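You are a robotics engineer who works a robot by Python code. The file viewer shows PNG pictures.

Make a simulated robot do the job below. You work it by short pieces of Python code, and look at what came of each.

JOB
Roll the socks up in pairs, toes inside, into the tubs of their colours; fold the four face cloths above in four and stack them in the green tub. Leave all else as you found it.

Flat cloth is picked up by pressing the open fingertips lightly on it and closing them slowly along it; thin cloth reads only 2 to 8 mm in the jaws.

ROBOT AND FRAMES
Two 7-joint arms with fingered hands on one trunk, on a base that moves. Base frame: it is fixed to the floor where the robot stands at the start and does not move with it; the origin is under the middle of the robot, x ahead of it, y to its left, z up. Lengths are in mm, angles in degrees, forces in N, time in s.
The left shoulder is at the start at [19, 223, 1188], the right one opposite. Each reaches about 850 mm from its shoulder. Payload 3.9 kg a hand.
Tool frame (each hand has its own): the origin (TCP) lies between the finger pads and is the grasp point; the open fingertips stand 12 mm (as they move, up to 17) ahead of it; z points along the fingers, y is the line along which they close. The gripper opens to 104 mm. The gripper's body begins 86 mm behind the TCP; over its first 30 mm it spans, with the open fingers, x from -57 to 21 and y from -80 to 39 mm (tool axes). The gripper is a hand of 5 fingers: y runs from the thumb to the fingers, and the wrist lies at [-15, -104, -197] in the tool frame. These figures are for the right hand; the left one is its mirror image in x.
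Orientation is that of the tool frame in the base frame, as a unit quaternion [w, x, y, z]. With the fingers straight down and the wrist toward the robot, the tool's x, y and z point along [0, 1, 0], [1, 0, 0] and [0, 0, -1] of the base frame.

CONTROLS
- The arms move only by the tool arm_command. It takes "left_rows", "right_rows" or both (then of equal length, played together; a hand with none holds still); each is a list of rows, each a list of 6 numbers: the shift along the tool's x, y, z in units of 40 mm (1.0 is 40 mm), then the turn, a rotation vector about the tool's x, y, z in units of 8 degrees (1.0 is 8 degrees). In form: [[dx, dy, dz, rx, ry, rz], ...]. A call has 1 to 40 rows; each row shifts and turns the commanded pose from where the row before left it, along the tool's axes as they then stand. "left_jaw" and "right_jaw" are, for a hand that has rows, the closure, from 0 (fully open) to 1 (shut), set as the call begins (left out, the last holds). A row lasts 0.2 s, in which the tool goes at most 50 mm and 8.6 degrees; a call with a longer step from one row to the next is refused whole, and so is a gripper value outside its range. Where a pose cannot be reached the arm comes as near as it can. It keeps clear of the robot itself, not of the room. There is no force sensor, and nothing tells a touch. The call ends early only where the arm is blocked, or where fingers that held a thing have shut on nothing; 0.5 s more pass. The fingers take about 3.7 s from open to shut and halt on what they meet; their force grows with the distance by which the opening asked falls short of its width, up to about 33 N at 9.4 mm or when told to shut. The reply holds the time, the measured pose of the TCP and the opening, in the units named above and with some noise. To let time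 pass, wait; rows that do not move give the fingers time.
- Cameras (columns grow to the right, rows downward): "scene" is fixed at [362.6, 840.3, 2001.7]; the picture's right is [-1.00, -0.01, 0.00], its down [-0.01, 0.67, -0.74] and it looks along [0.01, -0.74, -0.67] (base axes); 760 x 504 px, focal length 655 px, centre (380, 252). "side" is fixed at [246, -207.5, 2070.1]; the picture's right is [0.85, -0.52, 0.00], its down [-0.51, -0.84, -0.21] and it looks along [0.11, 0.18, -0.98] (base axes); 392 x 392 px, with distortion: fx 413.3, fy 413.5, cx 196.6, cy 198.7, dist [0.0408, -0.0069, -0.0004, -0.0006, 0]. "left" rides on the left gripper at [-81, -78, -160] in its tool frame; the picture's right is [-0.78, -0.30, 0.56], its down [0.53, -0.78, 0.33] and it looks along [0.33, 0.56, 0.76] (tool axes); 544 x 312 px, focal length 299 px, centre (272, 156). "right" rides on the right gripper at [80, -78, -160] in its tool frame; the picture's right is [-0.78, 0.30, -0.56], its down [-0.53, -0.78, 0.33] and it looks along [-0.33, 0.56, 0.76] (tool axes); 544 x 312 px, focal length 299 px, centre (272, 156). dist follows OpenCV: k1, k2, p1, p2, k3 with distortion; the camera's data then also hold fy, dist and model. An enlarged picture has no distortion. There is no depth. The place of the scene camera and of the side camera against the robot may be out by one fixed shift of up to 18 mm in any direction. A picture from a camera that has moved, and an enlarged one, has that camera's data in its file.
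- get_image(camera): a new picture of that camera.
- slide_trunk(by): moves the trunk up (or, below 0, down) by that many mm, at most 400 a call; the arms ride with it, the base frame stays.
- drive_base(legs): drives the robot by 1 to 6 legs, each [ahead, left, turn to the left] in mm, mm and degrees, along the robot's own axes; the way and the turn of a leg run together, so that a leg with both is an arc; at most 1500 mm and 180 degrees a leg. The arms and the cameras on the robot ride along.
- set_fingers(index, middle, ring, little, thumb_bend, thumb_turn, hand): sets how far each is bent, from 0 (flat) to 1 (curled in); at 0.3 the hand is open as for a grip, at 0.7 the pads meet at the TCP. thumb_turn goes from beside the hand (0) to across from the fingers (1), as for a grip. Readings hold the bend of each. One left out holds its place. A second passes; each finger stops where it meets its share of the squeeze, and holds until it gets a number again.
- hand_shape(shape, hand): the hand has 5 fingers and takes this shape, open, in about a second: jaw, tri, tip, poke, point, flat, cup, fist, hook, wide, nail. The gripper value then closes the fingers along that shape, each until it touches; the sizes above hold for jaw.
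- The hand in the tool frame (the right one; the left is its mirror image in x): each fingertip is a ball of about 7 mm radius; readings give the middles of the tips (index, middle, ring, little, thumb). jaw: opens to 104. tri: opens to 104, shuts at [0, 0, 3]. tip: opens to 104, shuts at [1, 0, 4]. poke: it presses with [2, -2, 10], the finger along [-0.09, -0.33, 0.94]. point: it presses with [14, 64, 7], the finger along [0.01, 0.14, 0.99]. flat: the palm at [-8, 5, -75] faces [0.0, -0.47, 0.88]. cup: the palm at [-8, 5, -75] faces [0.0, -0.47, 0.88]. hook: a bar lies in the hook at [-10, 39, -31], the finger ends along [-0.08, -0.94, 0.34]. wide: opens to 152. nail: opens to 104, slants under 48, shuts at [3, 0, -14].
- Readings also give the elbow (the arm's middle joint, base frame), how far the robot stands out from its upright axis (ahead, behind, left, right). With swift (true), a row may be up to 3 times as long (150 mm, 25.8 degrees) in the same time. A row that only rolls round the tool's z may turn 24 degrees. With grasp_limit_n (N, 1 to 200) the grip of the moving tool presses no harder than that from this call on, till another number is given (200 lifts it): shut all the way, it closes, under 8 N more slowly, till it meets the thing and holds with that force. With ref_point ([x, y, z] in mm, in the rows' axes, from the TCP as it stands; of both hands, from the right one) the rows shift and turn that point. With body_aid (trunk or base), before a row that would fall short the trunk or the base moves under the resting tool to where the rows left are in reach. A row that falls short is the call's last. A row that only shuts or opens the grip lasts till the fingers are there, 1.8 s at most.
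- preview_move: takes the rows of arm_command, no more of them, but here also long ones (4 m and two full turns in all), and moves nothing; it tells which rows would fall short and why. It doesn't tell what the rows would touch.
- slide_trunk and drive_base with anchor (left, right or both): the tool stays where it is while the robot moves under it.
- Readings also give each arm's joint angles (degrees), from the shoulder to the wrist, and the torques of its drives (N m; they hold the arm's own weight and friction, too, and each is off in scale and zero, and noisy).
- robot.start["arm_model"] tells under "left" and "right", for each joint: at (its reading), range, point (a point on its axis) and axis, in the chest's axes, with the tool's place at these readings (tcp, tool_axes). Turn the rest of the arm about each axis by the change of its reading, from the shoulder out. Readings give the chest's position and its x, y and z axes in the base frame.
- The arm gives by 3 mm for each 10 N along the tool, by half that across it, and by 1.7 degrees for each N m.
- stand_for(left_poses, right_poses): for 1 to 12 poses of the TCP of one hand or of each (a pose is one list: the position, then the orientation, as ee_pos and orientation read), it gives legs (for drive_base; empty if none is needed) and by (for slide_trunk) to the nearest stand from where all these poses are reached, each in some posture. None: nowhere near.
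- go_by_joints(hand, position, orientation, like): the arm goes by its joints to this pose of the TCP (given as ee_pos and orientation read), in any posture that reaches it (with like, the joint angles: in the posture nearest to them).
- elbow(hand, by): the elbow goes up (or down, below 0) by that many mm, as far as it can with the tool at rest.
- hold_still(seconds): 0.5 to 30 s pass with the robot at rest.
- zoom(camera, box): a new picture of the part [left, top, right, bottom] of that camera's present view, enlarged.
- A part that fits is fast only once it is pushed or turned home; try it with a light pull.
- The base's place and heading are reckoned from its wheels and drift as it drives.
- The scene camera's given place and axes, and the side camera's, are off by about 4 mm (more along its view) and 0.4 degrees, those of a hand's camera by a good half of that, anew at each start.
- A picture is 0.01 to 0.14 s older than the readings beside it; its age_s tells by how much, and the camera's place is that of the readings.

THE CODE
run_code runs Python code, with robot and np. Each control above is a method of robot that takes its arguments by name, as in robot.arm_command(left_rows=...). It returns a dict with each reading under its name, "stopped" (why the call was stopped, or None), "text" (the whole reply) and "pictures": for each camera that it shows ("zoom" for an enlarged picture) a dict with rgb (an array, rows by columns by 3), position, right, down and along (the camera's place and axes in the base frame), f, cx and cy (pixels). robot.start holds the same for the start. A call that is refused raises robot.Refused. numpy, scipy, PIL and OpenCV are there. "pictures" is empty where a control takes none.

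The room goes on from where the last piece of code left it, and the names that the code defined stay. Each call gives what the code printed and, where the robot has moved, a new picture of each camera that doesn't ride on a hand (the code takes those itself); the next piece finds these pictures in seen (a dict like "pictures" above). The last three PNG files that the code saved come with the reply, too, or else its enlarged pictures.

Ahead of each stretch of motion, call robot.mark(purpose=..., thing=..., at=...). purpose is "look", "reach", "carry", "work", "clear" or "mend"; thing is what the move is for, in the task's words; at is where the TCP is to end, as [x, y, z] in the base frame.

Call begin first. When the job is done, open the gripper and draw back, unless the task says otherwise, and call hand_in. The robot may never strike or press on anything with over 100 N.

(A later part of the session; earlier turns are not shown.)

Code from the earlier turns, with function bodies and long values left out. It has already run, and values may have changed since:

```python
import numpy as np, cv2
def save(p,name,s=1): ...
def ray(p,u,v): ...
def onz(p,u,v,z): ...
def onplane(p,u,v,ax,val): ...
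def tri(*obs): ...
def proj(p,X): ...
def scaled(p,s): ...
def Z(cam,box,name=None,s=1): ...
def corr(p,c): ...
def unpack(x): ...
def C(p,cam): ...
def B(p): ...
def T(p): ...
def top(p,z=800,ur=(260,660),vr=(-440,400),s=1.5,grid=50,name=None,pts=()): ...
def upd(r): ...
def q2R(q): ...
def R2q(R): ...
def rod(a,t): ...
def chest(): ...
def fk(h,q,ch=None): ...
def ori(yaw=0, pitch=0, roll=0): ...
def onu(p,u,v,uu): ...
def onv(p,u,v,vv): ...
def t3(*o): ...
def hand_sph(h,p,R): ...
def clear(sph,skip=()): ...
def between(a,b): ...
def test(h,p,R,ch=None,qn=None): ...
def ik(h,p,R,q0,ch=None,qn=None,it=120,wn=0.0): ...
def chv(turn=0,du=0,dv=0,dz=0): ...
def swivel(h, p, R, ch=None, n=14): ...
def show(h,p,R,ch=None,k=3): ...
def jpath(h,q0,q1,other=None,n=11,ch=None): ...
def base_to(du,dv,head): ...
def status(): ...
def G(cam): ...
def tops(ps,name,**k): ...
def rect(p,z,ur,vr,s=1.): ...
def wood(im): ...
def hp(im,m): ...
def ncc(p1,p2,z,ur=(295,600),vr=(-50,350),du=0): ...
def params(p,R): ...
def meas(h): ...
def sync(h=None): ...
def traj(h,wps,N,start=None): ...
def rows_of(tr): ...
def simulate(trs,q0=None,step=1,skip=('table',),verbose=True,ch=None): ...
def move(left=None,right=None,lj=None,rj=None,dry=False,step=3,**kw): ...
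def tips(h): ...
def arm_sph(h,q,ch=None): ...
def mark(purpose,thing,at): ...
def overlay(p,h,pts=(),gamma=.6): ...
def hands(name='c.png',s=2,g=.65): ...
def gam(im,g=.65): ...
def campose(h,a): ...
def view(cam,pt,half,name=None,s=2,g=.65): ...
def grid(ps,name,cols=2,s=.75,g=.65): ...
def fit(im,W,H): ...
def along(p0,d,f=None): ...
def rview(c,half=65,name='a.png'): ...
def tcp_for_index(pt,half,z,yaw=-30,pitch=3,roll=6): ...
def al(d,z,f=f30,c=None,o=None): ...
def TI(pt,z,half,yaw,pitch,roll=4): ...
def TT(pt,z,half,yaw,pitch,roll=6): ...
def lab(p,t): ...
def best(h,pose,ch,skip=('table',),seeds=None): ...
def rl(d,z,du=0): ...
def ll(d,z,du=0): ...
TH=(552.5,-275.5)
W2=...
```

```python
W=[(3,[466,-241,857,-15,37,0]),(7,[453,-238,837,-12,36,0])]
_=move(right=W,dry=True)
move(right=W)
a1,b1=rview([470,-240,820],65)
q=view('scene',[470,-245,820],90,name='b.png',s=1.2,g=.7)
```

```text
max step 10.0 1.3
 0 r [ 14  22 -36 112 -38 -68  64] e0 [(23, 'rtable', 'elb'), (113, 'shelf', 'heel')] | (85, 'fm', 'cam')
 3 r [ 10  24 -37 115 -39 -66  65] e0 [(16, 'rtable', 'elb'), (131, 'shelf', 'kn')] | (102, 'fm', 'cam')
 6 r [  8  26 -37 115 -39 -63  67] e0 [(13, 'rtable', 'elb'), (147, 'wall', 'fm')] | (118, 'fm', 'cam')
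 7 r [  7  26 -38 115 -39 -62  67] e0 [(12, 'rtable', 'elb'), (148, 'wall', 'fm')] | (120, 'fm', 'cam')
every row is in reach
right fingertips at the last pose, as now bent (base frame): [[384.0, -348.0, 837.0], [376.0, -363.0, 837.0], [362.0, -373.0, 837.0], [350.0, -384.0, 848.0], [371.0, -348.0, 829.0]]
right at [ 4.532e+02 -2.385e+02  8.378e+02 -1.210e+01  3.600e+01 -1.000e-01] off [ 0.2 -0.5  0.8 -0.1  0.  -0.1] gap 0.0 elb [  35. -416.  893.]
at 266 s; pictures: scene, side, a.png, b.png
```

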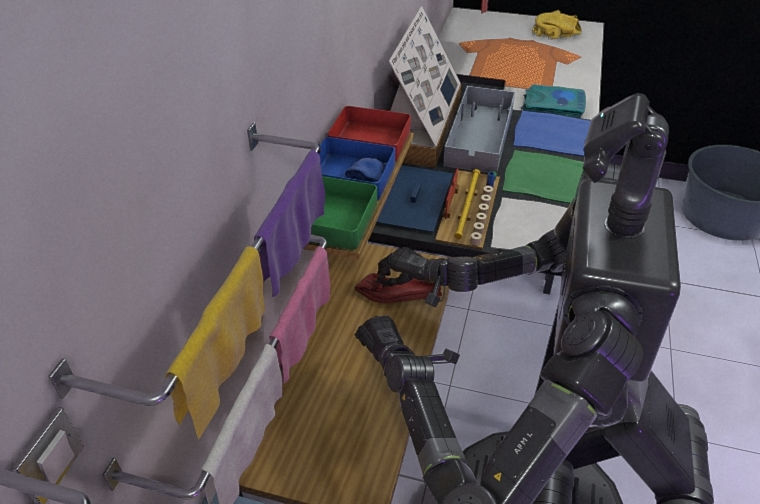

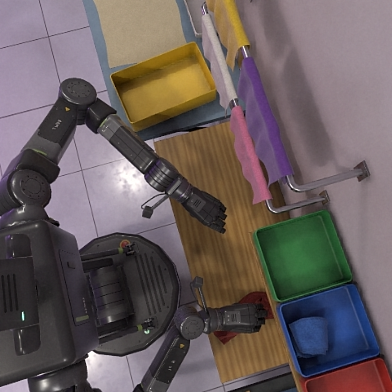

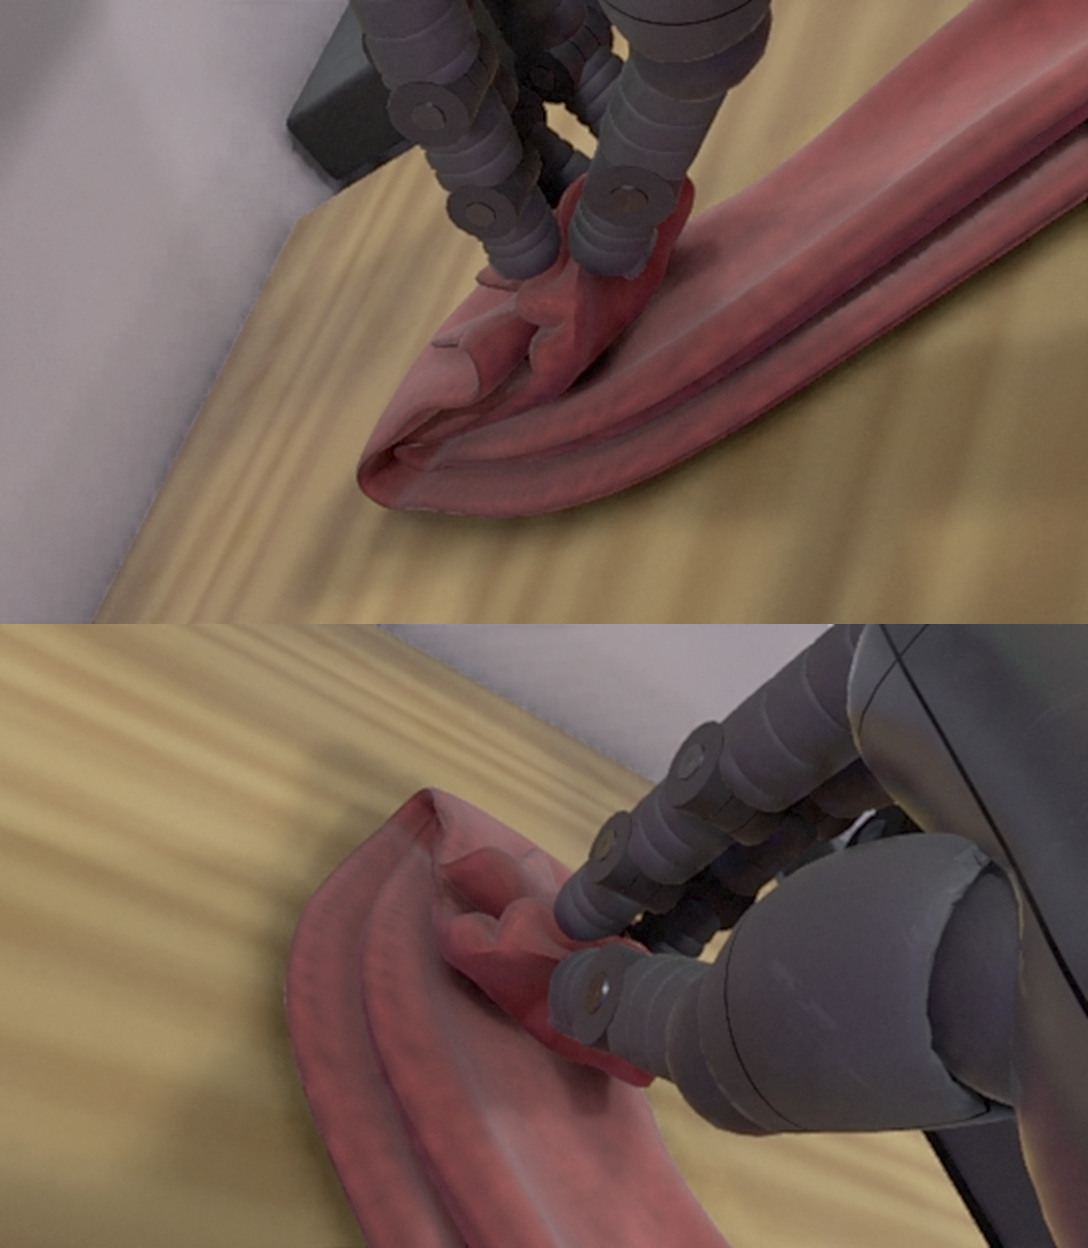

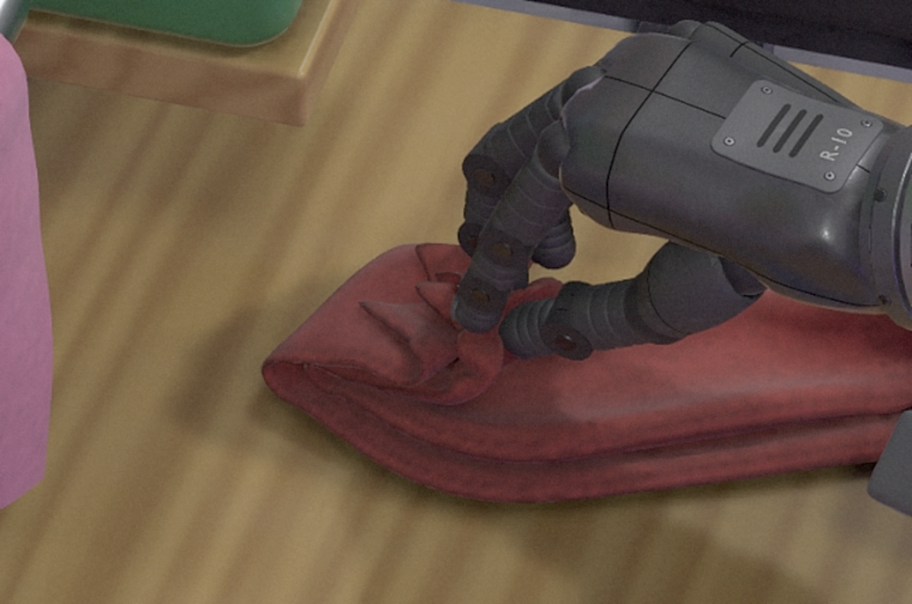

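```python
W=[(3,[448,-237,839,-12,30,0]),(7,[432,-236,850,-11,20,1]),(11,[428,-236,872,-10,12,2])]
mark('clear','red socks',W[-1][1])
move(right=W,rj=0.66)
a1,b1=rview([460,-240,820],65)
q=view('scene',[460,-245,820],90,name='b.png',s=1.2,g=.7)
```

```text
right at [ 427.9 -236.5  872.9  -10.    12.3    1.9] off [-0.1 -0.5  0.9 -0.   0.3 -0.1] gap 34.1 elb [  88. -425.  911.]
at 269 s; pictures: scene, side, a.png, b.png
```

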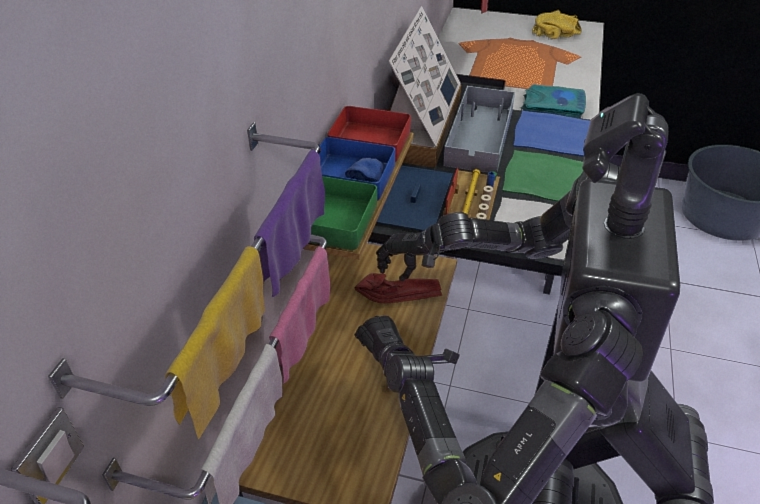

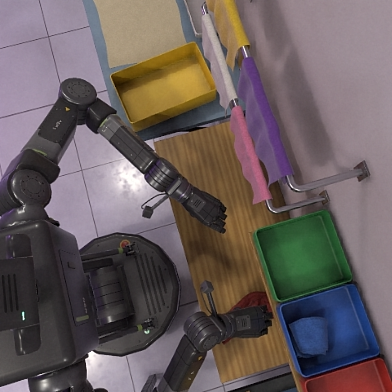

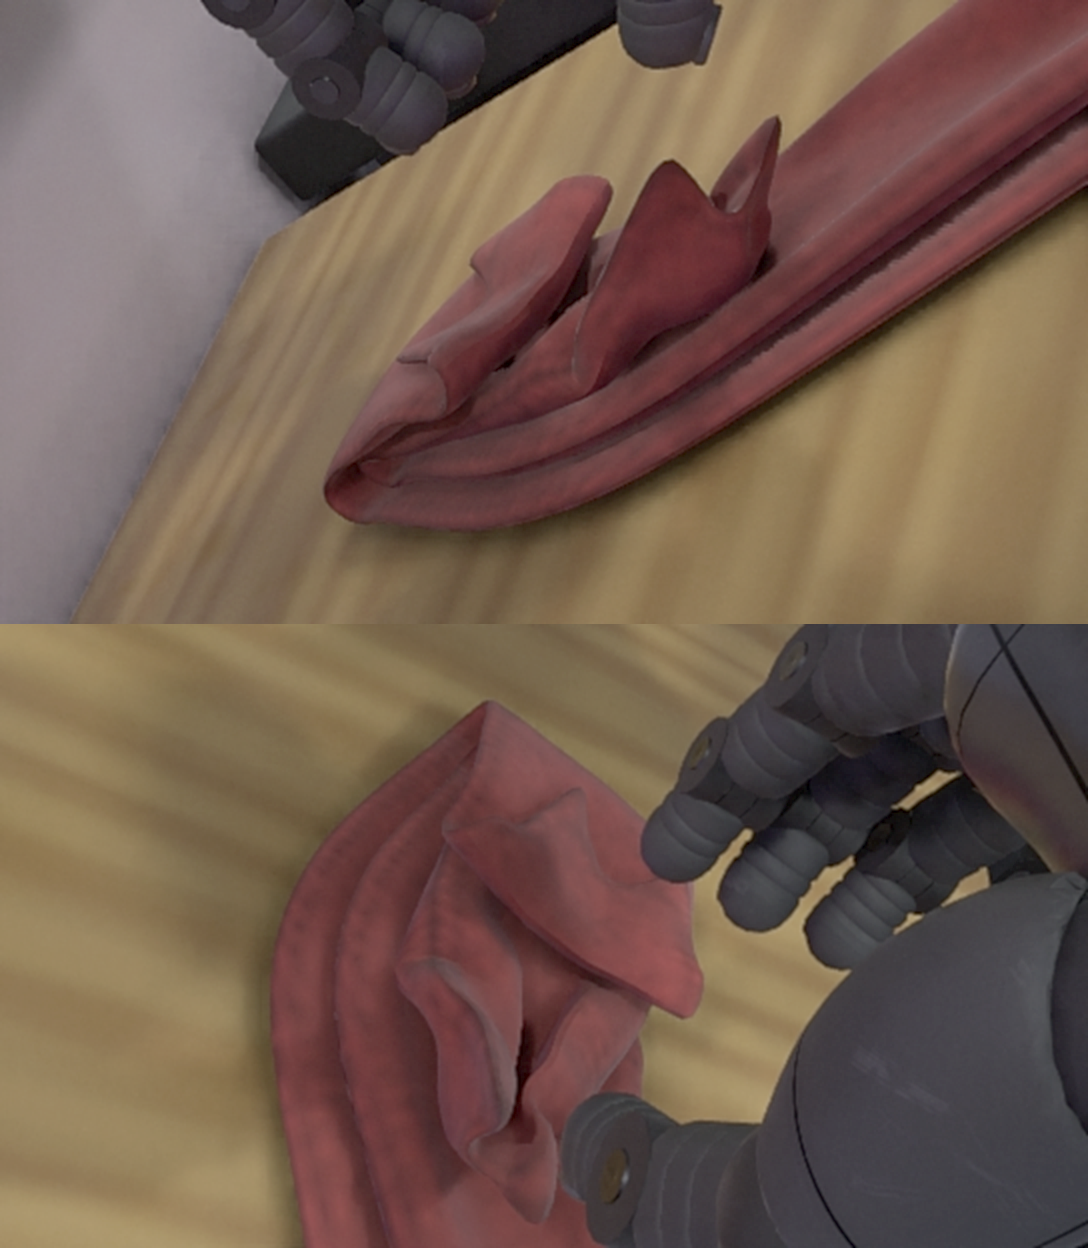

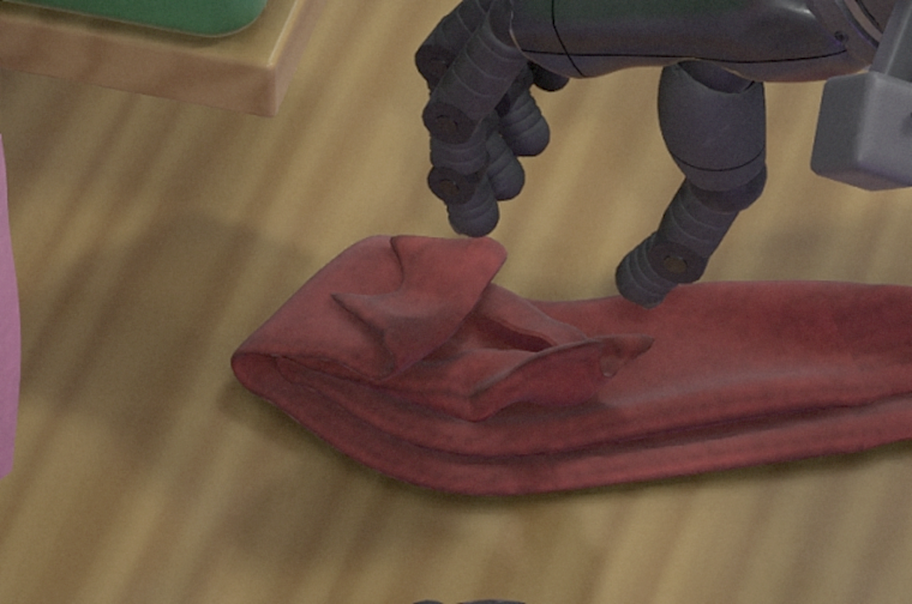

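```python
for n,o in dict(hornL=((a1,398,360),(b1,580,166),(q,332,296)),hornR=((a1,470,262),(q,390,237)),ZL=((a1,445,410),(b1,443,202),(q,388,378)),ZR=((a1,605,180),(b1,690,392),(q,503,248)),farL=((a1,325,490),(b1,488,78),(q,232,360)),inL=((a1,668,160),(b1,472,520),(q,608,338)),inR=((a1,778,117),(b1,540,596),(q,654,339)),inkink=((a1,582,392),(b1,398,342),(q,476,418))).items(): print(n,t3(*o))
tops([q,b1,a1],'a.png',z=822,ur=(380,540),vr=(-310,-170),s=4,grid=10)
```

```text
hornL (array([ 497., -240.,  824.]), [2.4, 1.6, 3.9])
hornR (array([ 486., -264.,  826.]), [2.6, 2.6])
ZL (array([ 472., -210.,  825.]), [1.9, 1.6, 3.4])
ZR (array([ 453., -273.,  823.]), [2.1, 1.8, 3.7])
farL (array([ 522., -220.,  811.]), [3.8, 1.2, 5.0])
inL (array([ 406., -217.,  849.]), [2.1, 3.9, 2.6])
inR (array([ 398., -235.,  837.]), [1.9, 2.0, 3.7])
inkink (array([ 445., -210.,  815.]), [2.3, 1.6, 3.5])
at 269 s; pictures: a.png
```

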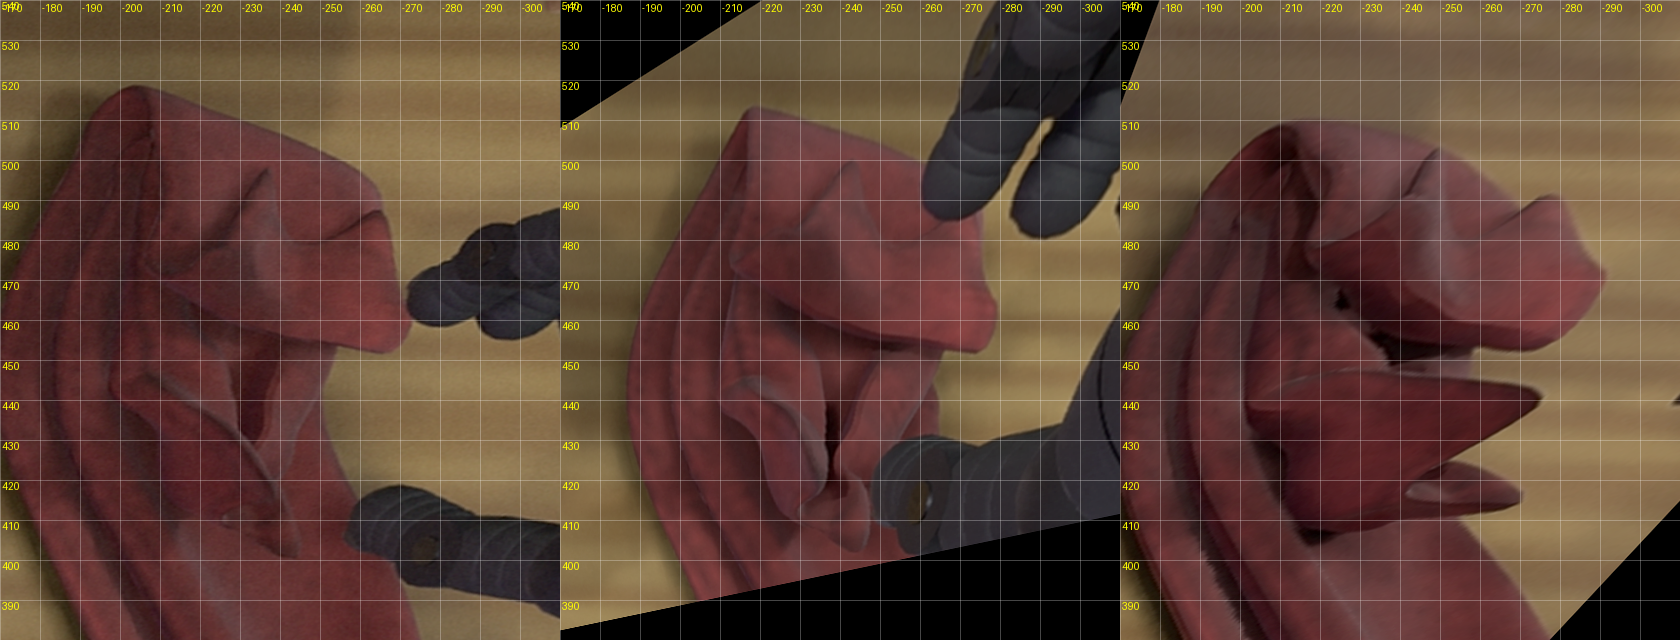

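```python
hf=24.5
W=[(4,TT((470,-247),852,hf,-12,18,2)),(7,TT((479,-249),831,hf,-12,20,2)),(8,TT((476,-248.5),829,hf,-12,20,2)),(15,TT((432,-239),828,hf,-10,20,2))]
trs=move(right=W,dry=True)
mark('work','red socks',W[-1][1])
```

```text
max step 22.5 2.1
 0 r [ 18  28 -31 124  -1 -86  49] e0 [(27, 'rtable', 'elb'), (89, 'shelf', 'heel')] | (133, 'fm', 'cam')
 3 r [ 21  27 -31 115  -4 -78  49] e0 [(31, 'rtable', 'elb'), (73, 'shelf', 'heel')] | (117, 'fm', 'cam')
 6 r [ 21  26 -32 109  -8 -71  51] e0 [(30, 'rtable', 'elb'), (87, 'shelf', 'flange')] | (110, 'fm', 'cam')
 9 r [ 19  27 -32 110  -9 -70  52] e0 [(27, 'rtable', 'elb'), (94, 'wall', 'fm')] | (109, 'fm', 'cam')
12 r [ 16  28 -32 115 -10 -71  53] e0 [(22, 'rtable', 'elb'), (109, 'shelf', 'heel')] | (115, 'fm', 'cam')
15 r [ 14  29 -33 117 -11 -71  53] e0 [(20, 'rtable', 'elb'), (116, 'shelf', 'heel')] | (120, 'fm', 'cam')
every row is in reach
right fingertips at the last pose, as now bent (base frame): [[399.0, -359.0, 845.0], [392.0, -375.0, 844.0], [384.0, -389.0, 847.0], [376.0, -403.0, 859.0], [353.0, -344.0, 828.0]]
at 269 s; pictures: scene, side
```

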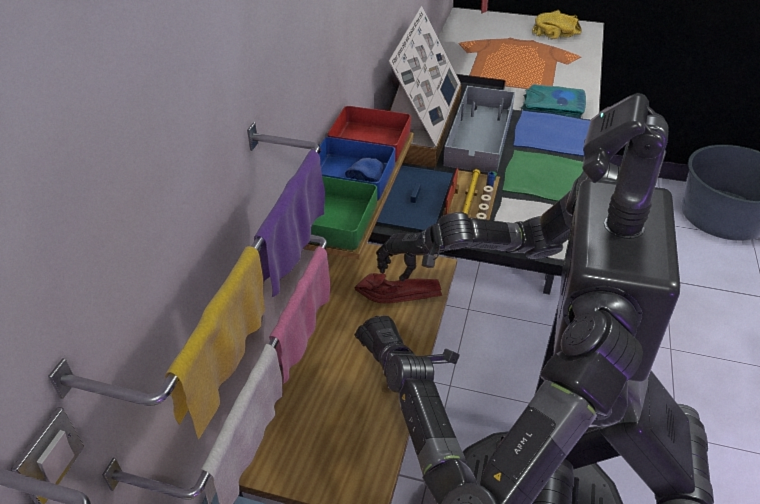

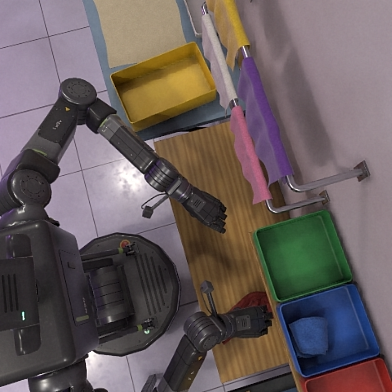

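```python
W=[(4,TT((470,-247),852,hf,-12,18,2)),(7,TT((479,-249),830,hf,-12,20,2)),(8,TT((476,-248.5),827.5,hf,-12,20,2)),(12,TT((452,-243),827,hf,-11,20,2))]
move(right=W)
a1,b1=rview([460,-240,820],60)
q=view('scene',[460,-245,820],80,name='b.png',s=1.2,g=.7)
```

```text
right at [ 473.3 -248.3  838.9  -11.    19.8    2.1] off [-0.2 -1.   0.5 -0.  -0.2  0.1] gap 34.1 elb [  80. -421.  906.]
at 272 s; pictures: scene, side, a.png, b.png
```

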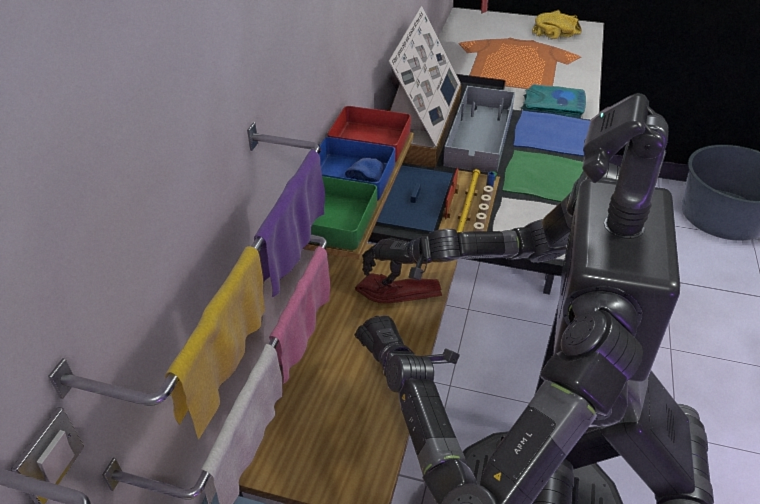

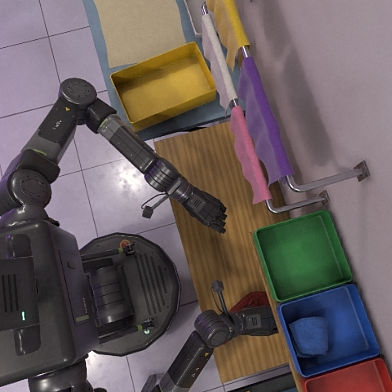

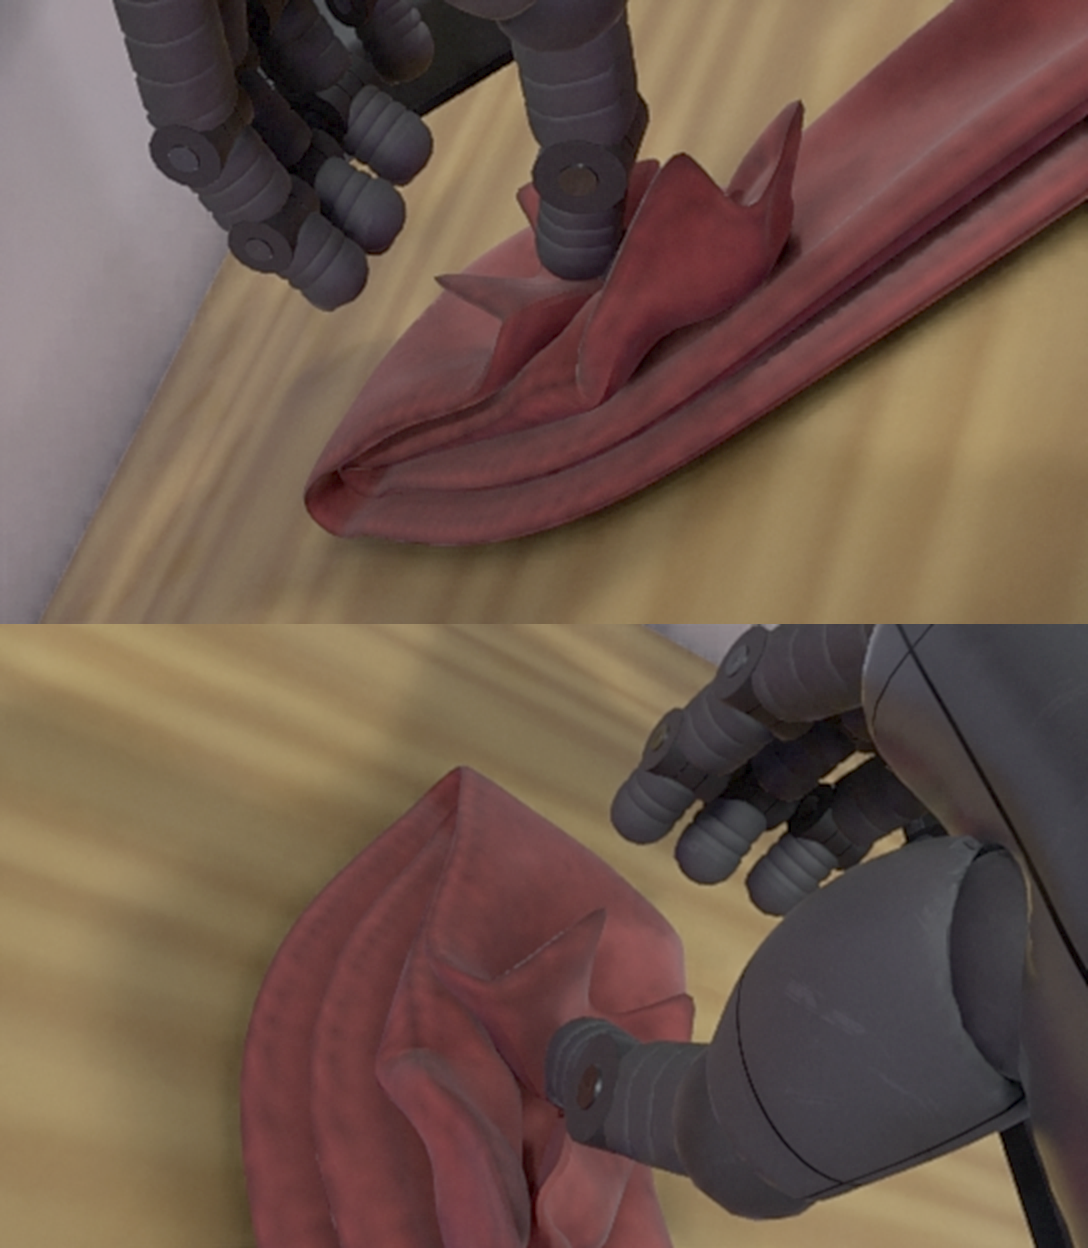

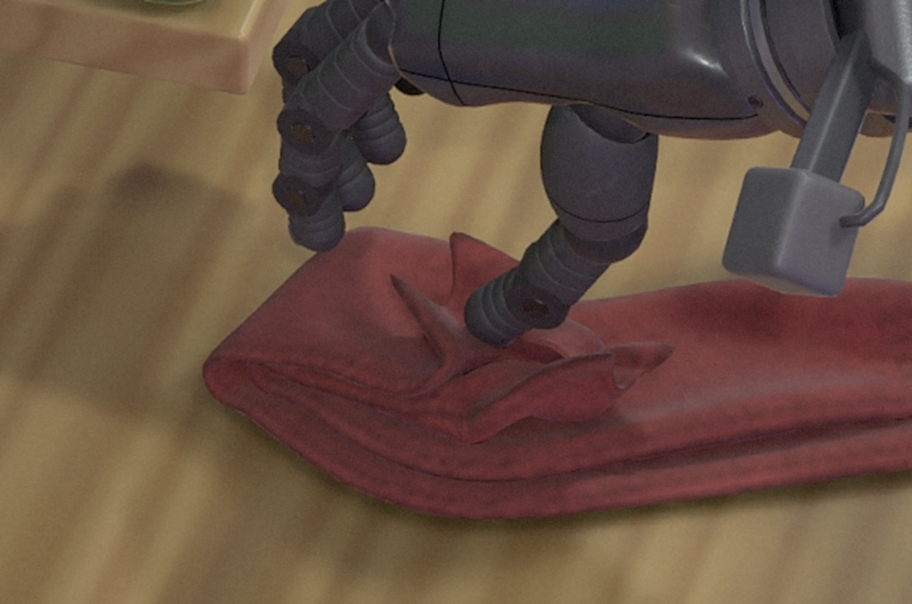

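```python
W=[(5,TT((424,-237),827,hf,-10,18,2)),(8,TT((404,-234),842,hf,-9,14,2)),(10,TT((402,-234),858,hf,-9,12,2))]
move(right=W)
a1,b1=rview([450,-240,820],65)
q=view('scene',[455,-245,820],80,name='b.png',s=1.2,g=.7)
```

```text
right at [ 425.  -238.2  866.3   -8.8   11.9    2.1] off [ 0.  -0.4  0.1  0.2 -0.1  0.1] gap 34.1 elb [  83. -430.  912.]
at 275 s; pictures: scene, side, a.png, b.png
```

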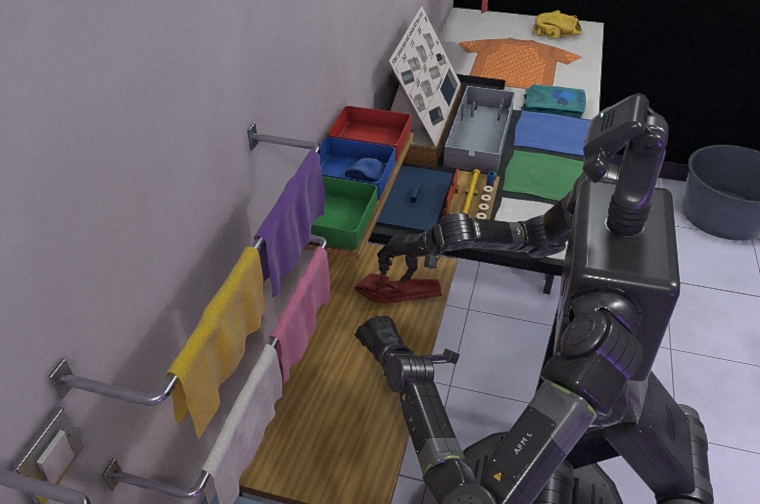

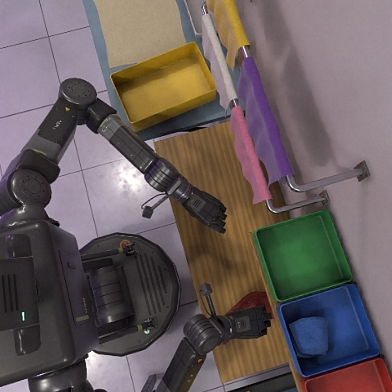

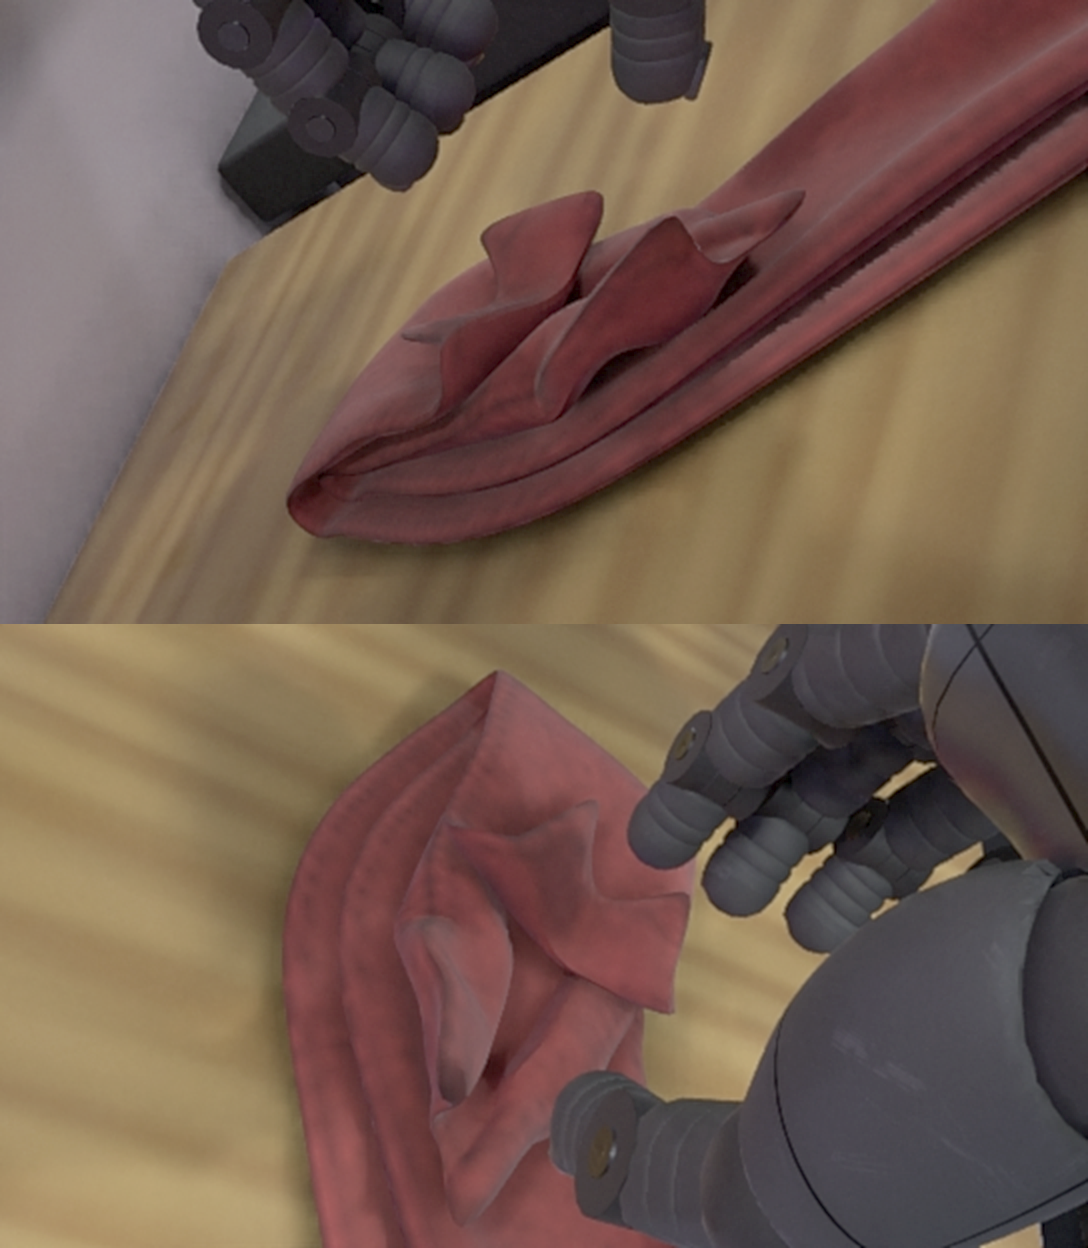

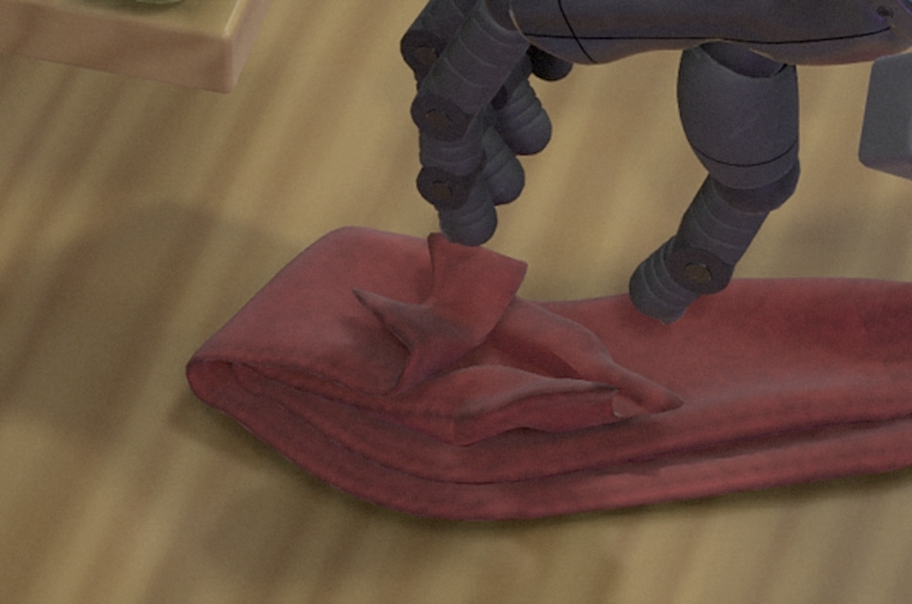

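```python
for n,o in dict(hornL=((a1,402,335),(b1,592,176),(q,354,291)),hornR=((a1,482,235),(q,430,235),(b1,688,272)),ZR=((a1,600,195),(b1,673,388),(q,526,263)),notch=((a1,497,303),(b1,597,273),(q,430,303)),inR=((a1,803,192),(b1,466,602),(q,683,404))).items(): print(n,t3(*o))
def TM(pt,z,half,yaw,pitch,roll=2):
    R=T(ori(yaw,pitch,roll).T).T;p=np.array([pt[0],pt[1],z])-R@np.array([-3,half,3.5]);return list(p)+[yaw,pitch,roll]
W=[(4,TM((492,-254),862,hf,-14,6)),(6,TM((503,-256),848,hf,-15,-1)),(9,TM((499,-255),829,hf,-15,-6)),(13,TM((470,-249),829,hf,-13,-8)),(19,TM((428,-241),827,hf,-10,-8))]
_=move(right=W,dry=True,step=2)
```

```text
hornL (array([ 482., -241.,  828.]), [2.3, 1.5, 3.7])
hornR (array([ 468., -268.,  828.]), [2.1, 4.2, 2.2])
ZR (array([ 442., -269.,  823.]), [1.9, 2.2, 4.0])
notch (array([ 464., -249.,  821.]), [2.0, 1.7, 3.6])
inR (array([ 390., -229.,  823.]), [2.5, 2.3, 4.4])
max step 14.8 3.5
 0 r [ 17  29 -31 124   0 -84  48] e0 [(26, 'rtable', 'elb'), (95, 'shelf', 'heel')] | (136, 'fm', 'cam')
 2 r [ 21  27 -30 120   1 -86  48] e0 [(30, 'rtable', 'elb'), (79, 'shelf', 'heel')] | (125, 'fm', 'cam')
 4 r [ 26  24 -29 112   4 -89  47] e0 [(40, 'rtable', 'elb'), (54, 'shelf', 'cam')] | (119, 'fm', 'cam')
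 6 r [ 30  22 -28 105  10 -91  45] e0 [(30, 'shelf', 'wrist'), (43, 'tubs', 'wrist')] | (124, 'fm', 'cam')
 8 r [ 30  22 -28 102  12 -92  44] e0 [(22, 'shelf', 'wrist'), (37, 'tubs', 'wrist')] | (124, 'fm', 'cam')
10 r [ 30  22 -27 102  13 -93  44] e0 [(22, 'shelf', 'wrist'), (37, 'tubs', 'wrist')] | (124, 'fm', 'cam')
12 r [ 29  22 -27 105  14 -95  43] e0 [(32, 'shelf', 'wrist'), (46, 'tubs', 'wrist')] | (122, 'fm', 'cam')
14 r [ 27  23 -27 108  15 -96  44] e0 [(43, 'rtable', 'elb'), (47, 'shelf', 'wrist')] | (120, 'fm', 'cam')
16 r [ 24  24 -27 112  15 -97  44] e0 [(37, 'rtable', 'elb'), (65, 'shelf', 'wrist')] | (121, 'fm', 'cam')
18 r [ 22  25 -28 115  15 -97  44] e0 [(33, 'rtable', 'elb'), (78, 'shelf', 'wrist')] | (123, 'fm', 'cam')
19 r [ 22  25 -28 115  15 -97  44] e0 [(33, 'rtable', 'elb'), (80, 'shelf', 'wrist')] | (123, 'fm', 'cam')
every row is in reach
right fingertips at the last pose, as now bent (base frame): [[354.0, -338.0, 827.0], [346.0, -353.0, 826.0], [340.0, -368.0, 830.0], [337.0, -385.0, 840.0], [305.0, -322.0, 835.0]]
at 275 s; pictures: scene, side
```

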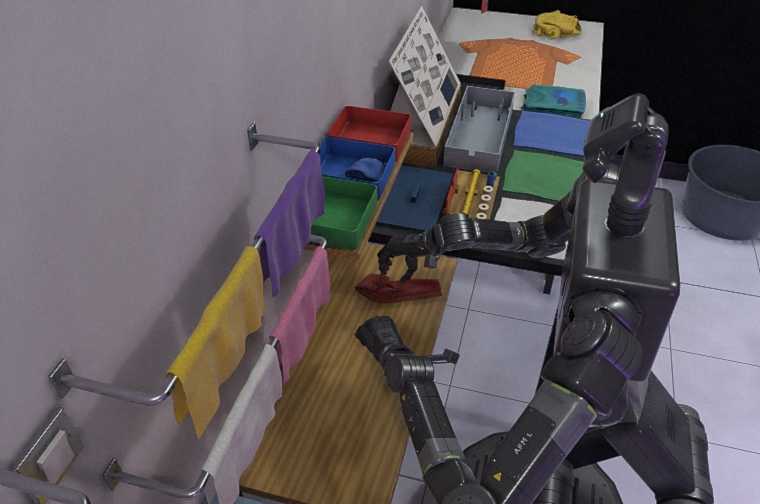

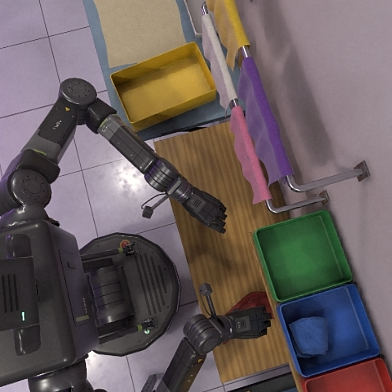

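```python
W=[(4,TM((490,-254),860,hf,-14,6)),(6,TM((499,-256),845,hf,-15,-1)),(9,TM((496,-256),824.5,hf,-15,-6)),(13,TM((468,-251),824,hf,-13,-8)),(19,TM((428,-243),825,hf,-10,-8))]
mark('work','red socks',W[-1][1])
move(right=W)
a1,b1=rview([440,-240,820],65)
q=view('scene',[450,-245,820],80,name='b.png',s=1.2,g=.7)
```

```text
right at [ 405.5 -236.3  832.2   -9.8   -7.8    2. ] off [ 0.4 -0.2  0.2  0.2  0.2 -0. ] gap 34.1 elb [ 109. -412.  912.]
at 279 s; pictures: scene, side, a.png, b.png
```

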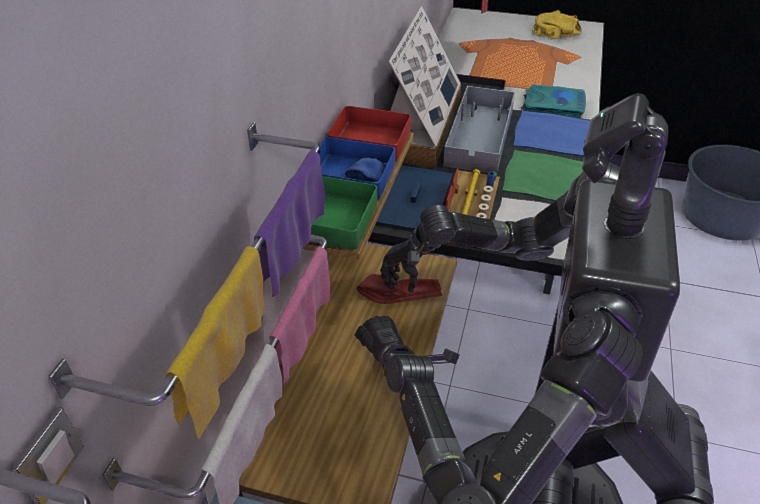

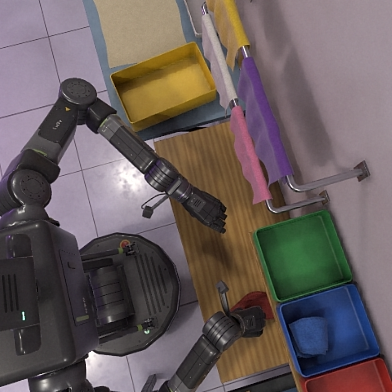

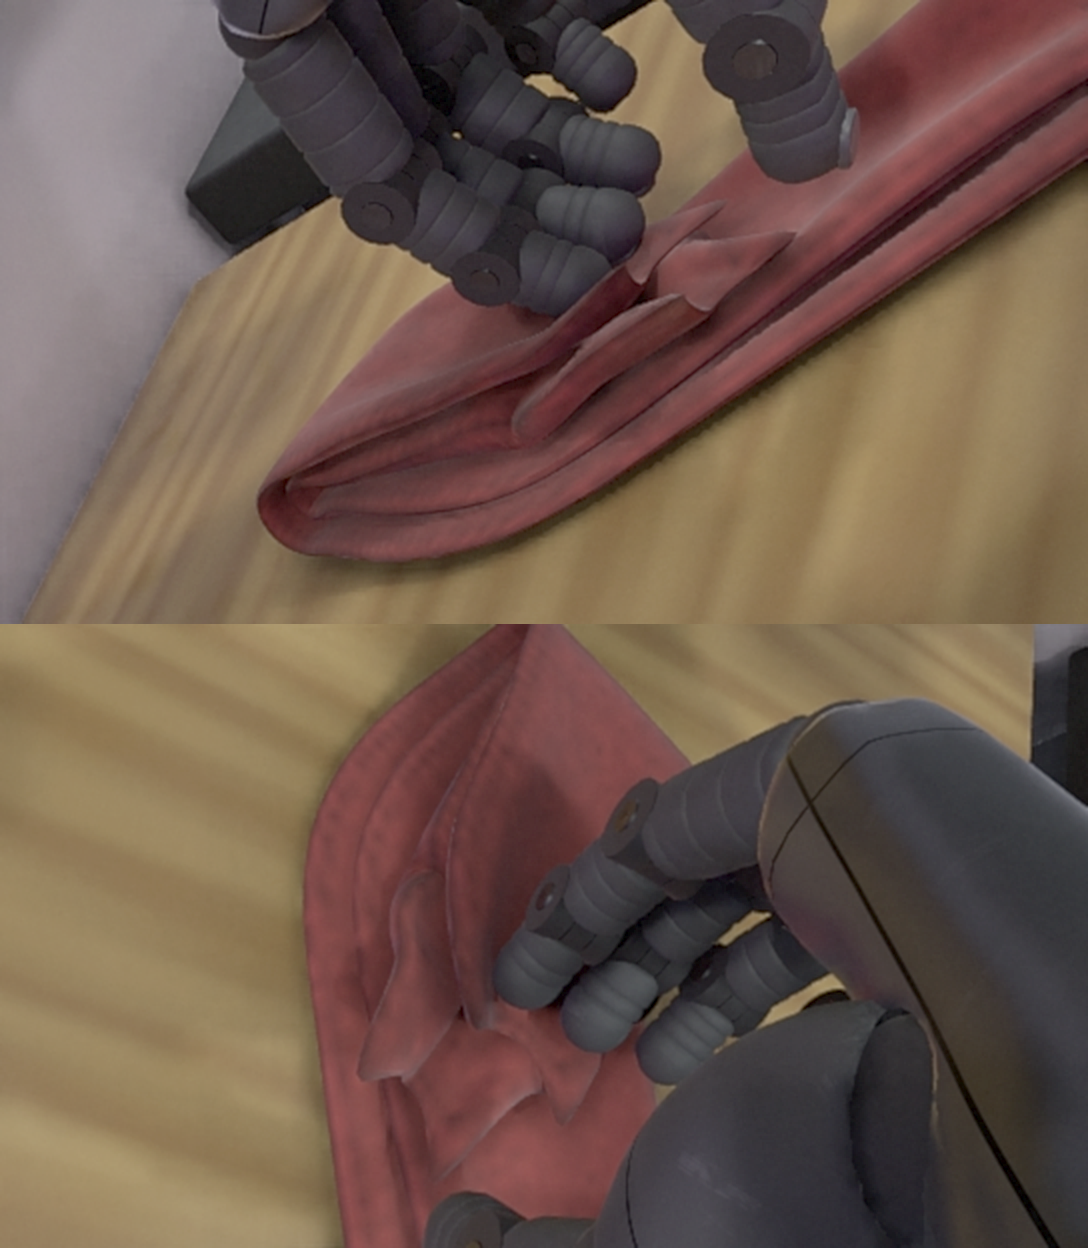

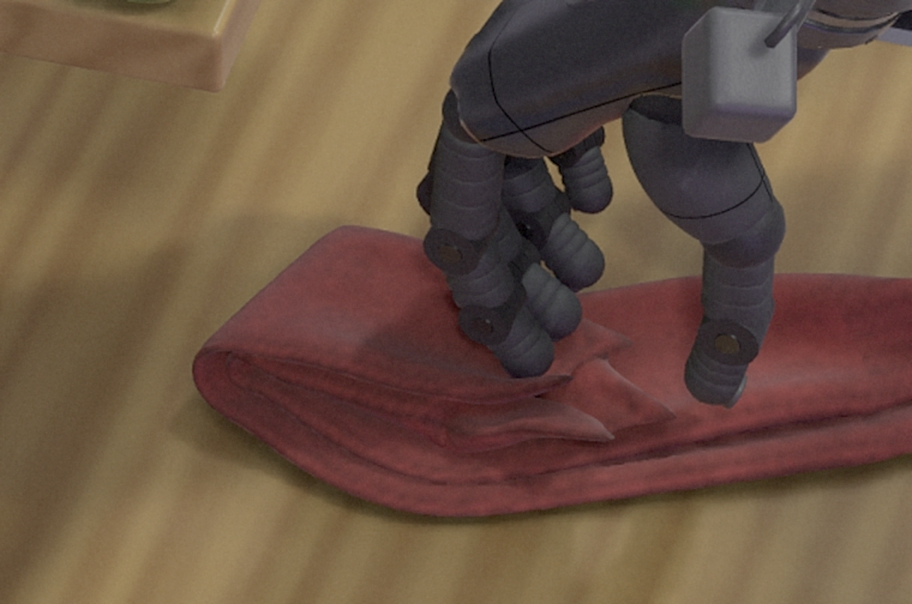

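```python
TH=(433,-240);hf=27
P1=TT(TH,815,hf,-8,4,3)
W=[(3,[415,-238,848,-9,-2,2]),(7,[P1[0]-3,P1[1],847,-8,4,3]),(11,P1)]
move(right=W,rj=0.62)
print(tips('right'))
a1,b1=rview([450,-240,820],60)
```

```text
right at [ 459.6 -243.9  820.7   -8.     3.9    3. ] off [ 0.2  0.   0.6  0.  -0.1  0. ] gap 38.2 elb [ 103. -415.  912.]
[[ 487.6 -241.5  818.7]
 [ 484.9 -258.2  818.6]
 [ 482.7 -275.   821.3]
 [ 481.9 -290.8  832.6]
 [ 432.1 -239.5  815.4]]
at 281 s; pictures: scene, side, a.png
```

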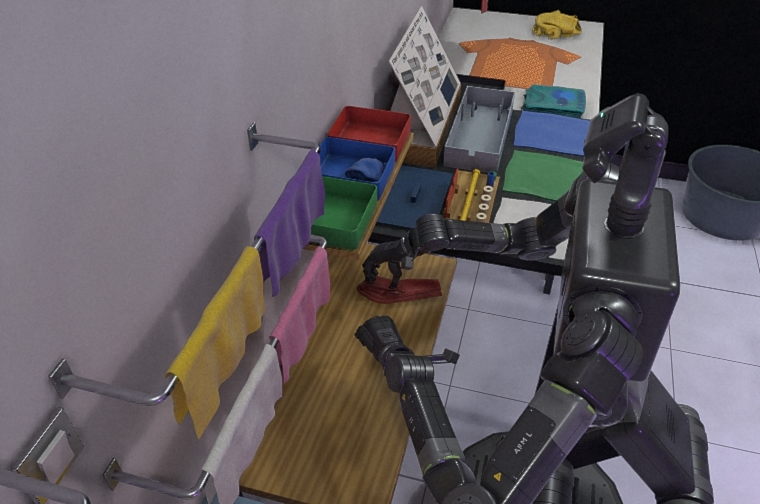

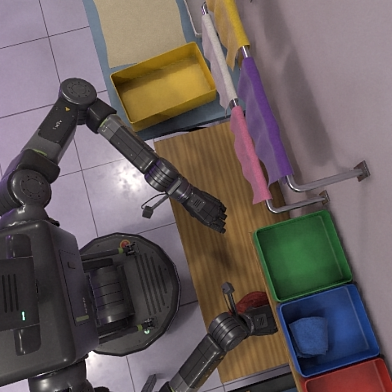

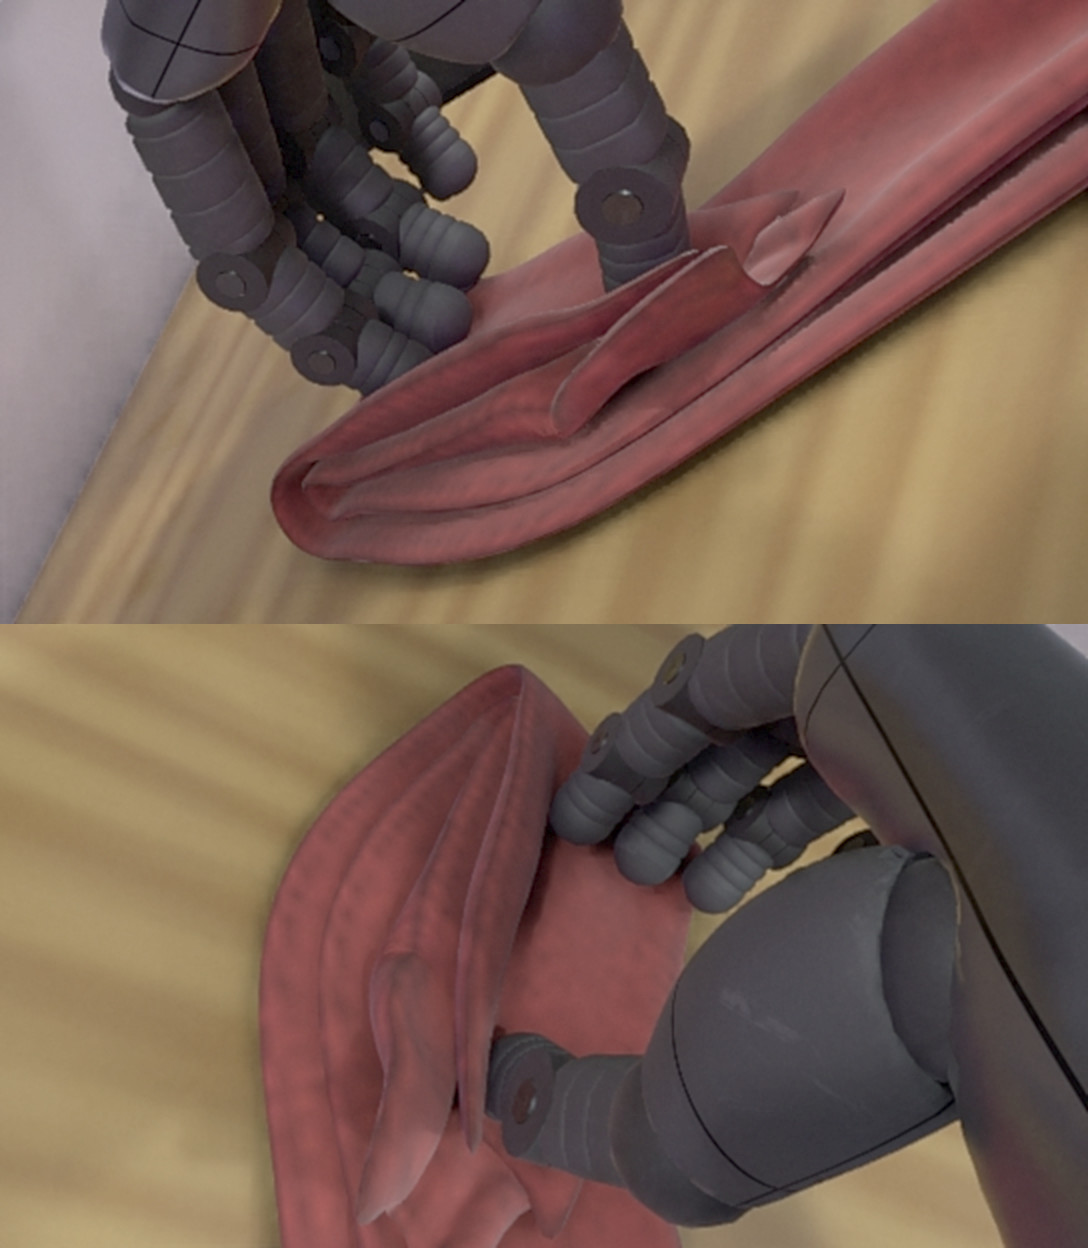

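```python
W=[(3,TT(TH,815,22,-8,3,3)),(6,TT(TH,815,16,-7,5,3)),(9,TT(TH,815,12,-6,12,3))]
mark('work','red socks',[405,-245,835])
move(right=W,rj=0.88,grasp_limit_n=5)
print(tips('right'))
a1,b1=rview([445,-240,820],60)
```

```text
right at [ 444.4 -241.5  820.6   -5.9   12.1    2.9] off [ 0.4 -0.2 -0.   0.1  0.1 -0.1] gap 13.7 elb [  67. -426.  905.]
[[ 458.1 -237.6  819.6]
 [ 458.8 -254.   820.2]
 [ 452.7 -270.8  821.4]
 [ 448.5 -286.   833. ]
 [ 435.  -241.1  817.1]]
at 284 s; pictures: scene, side, a.png
```

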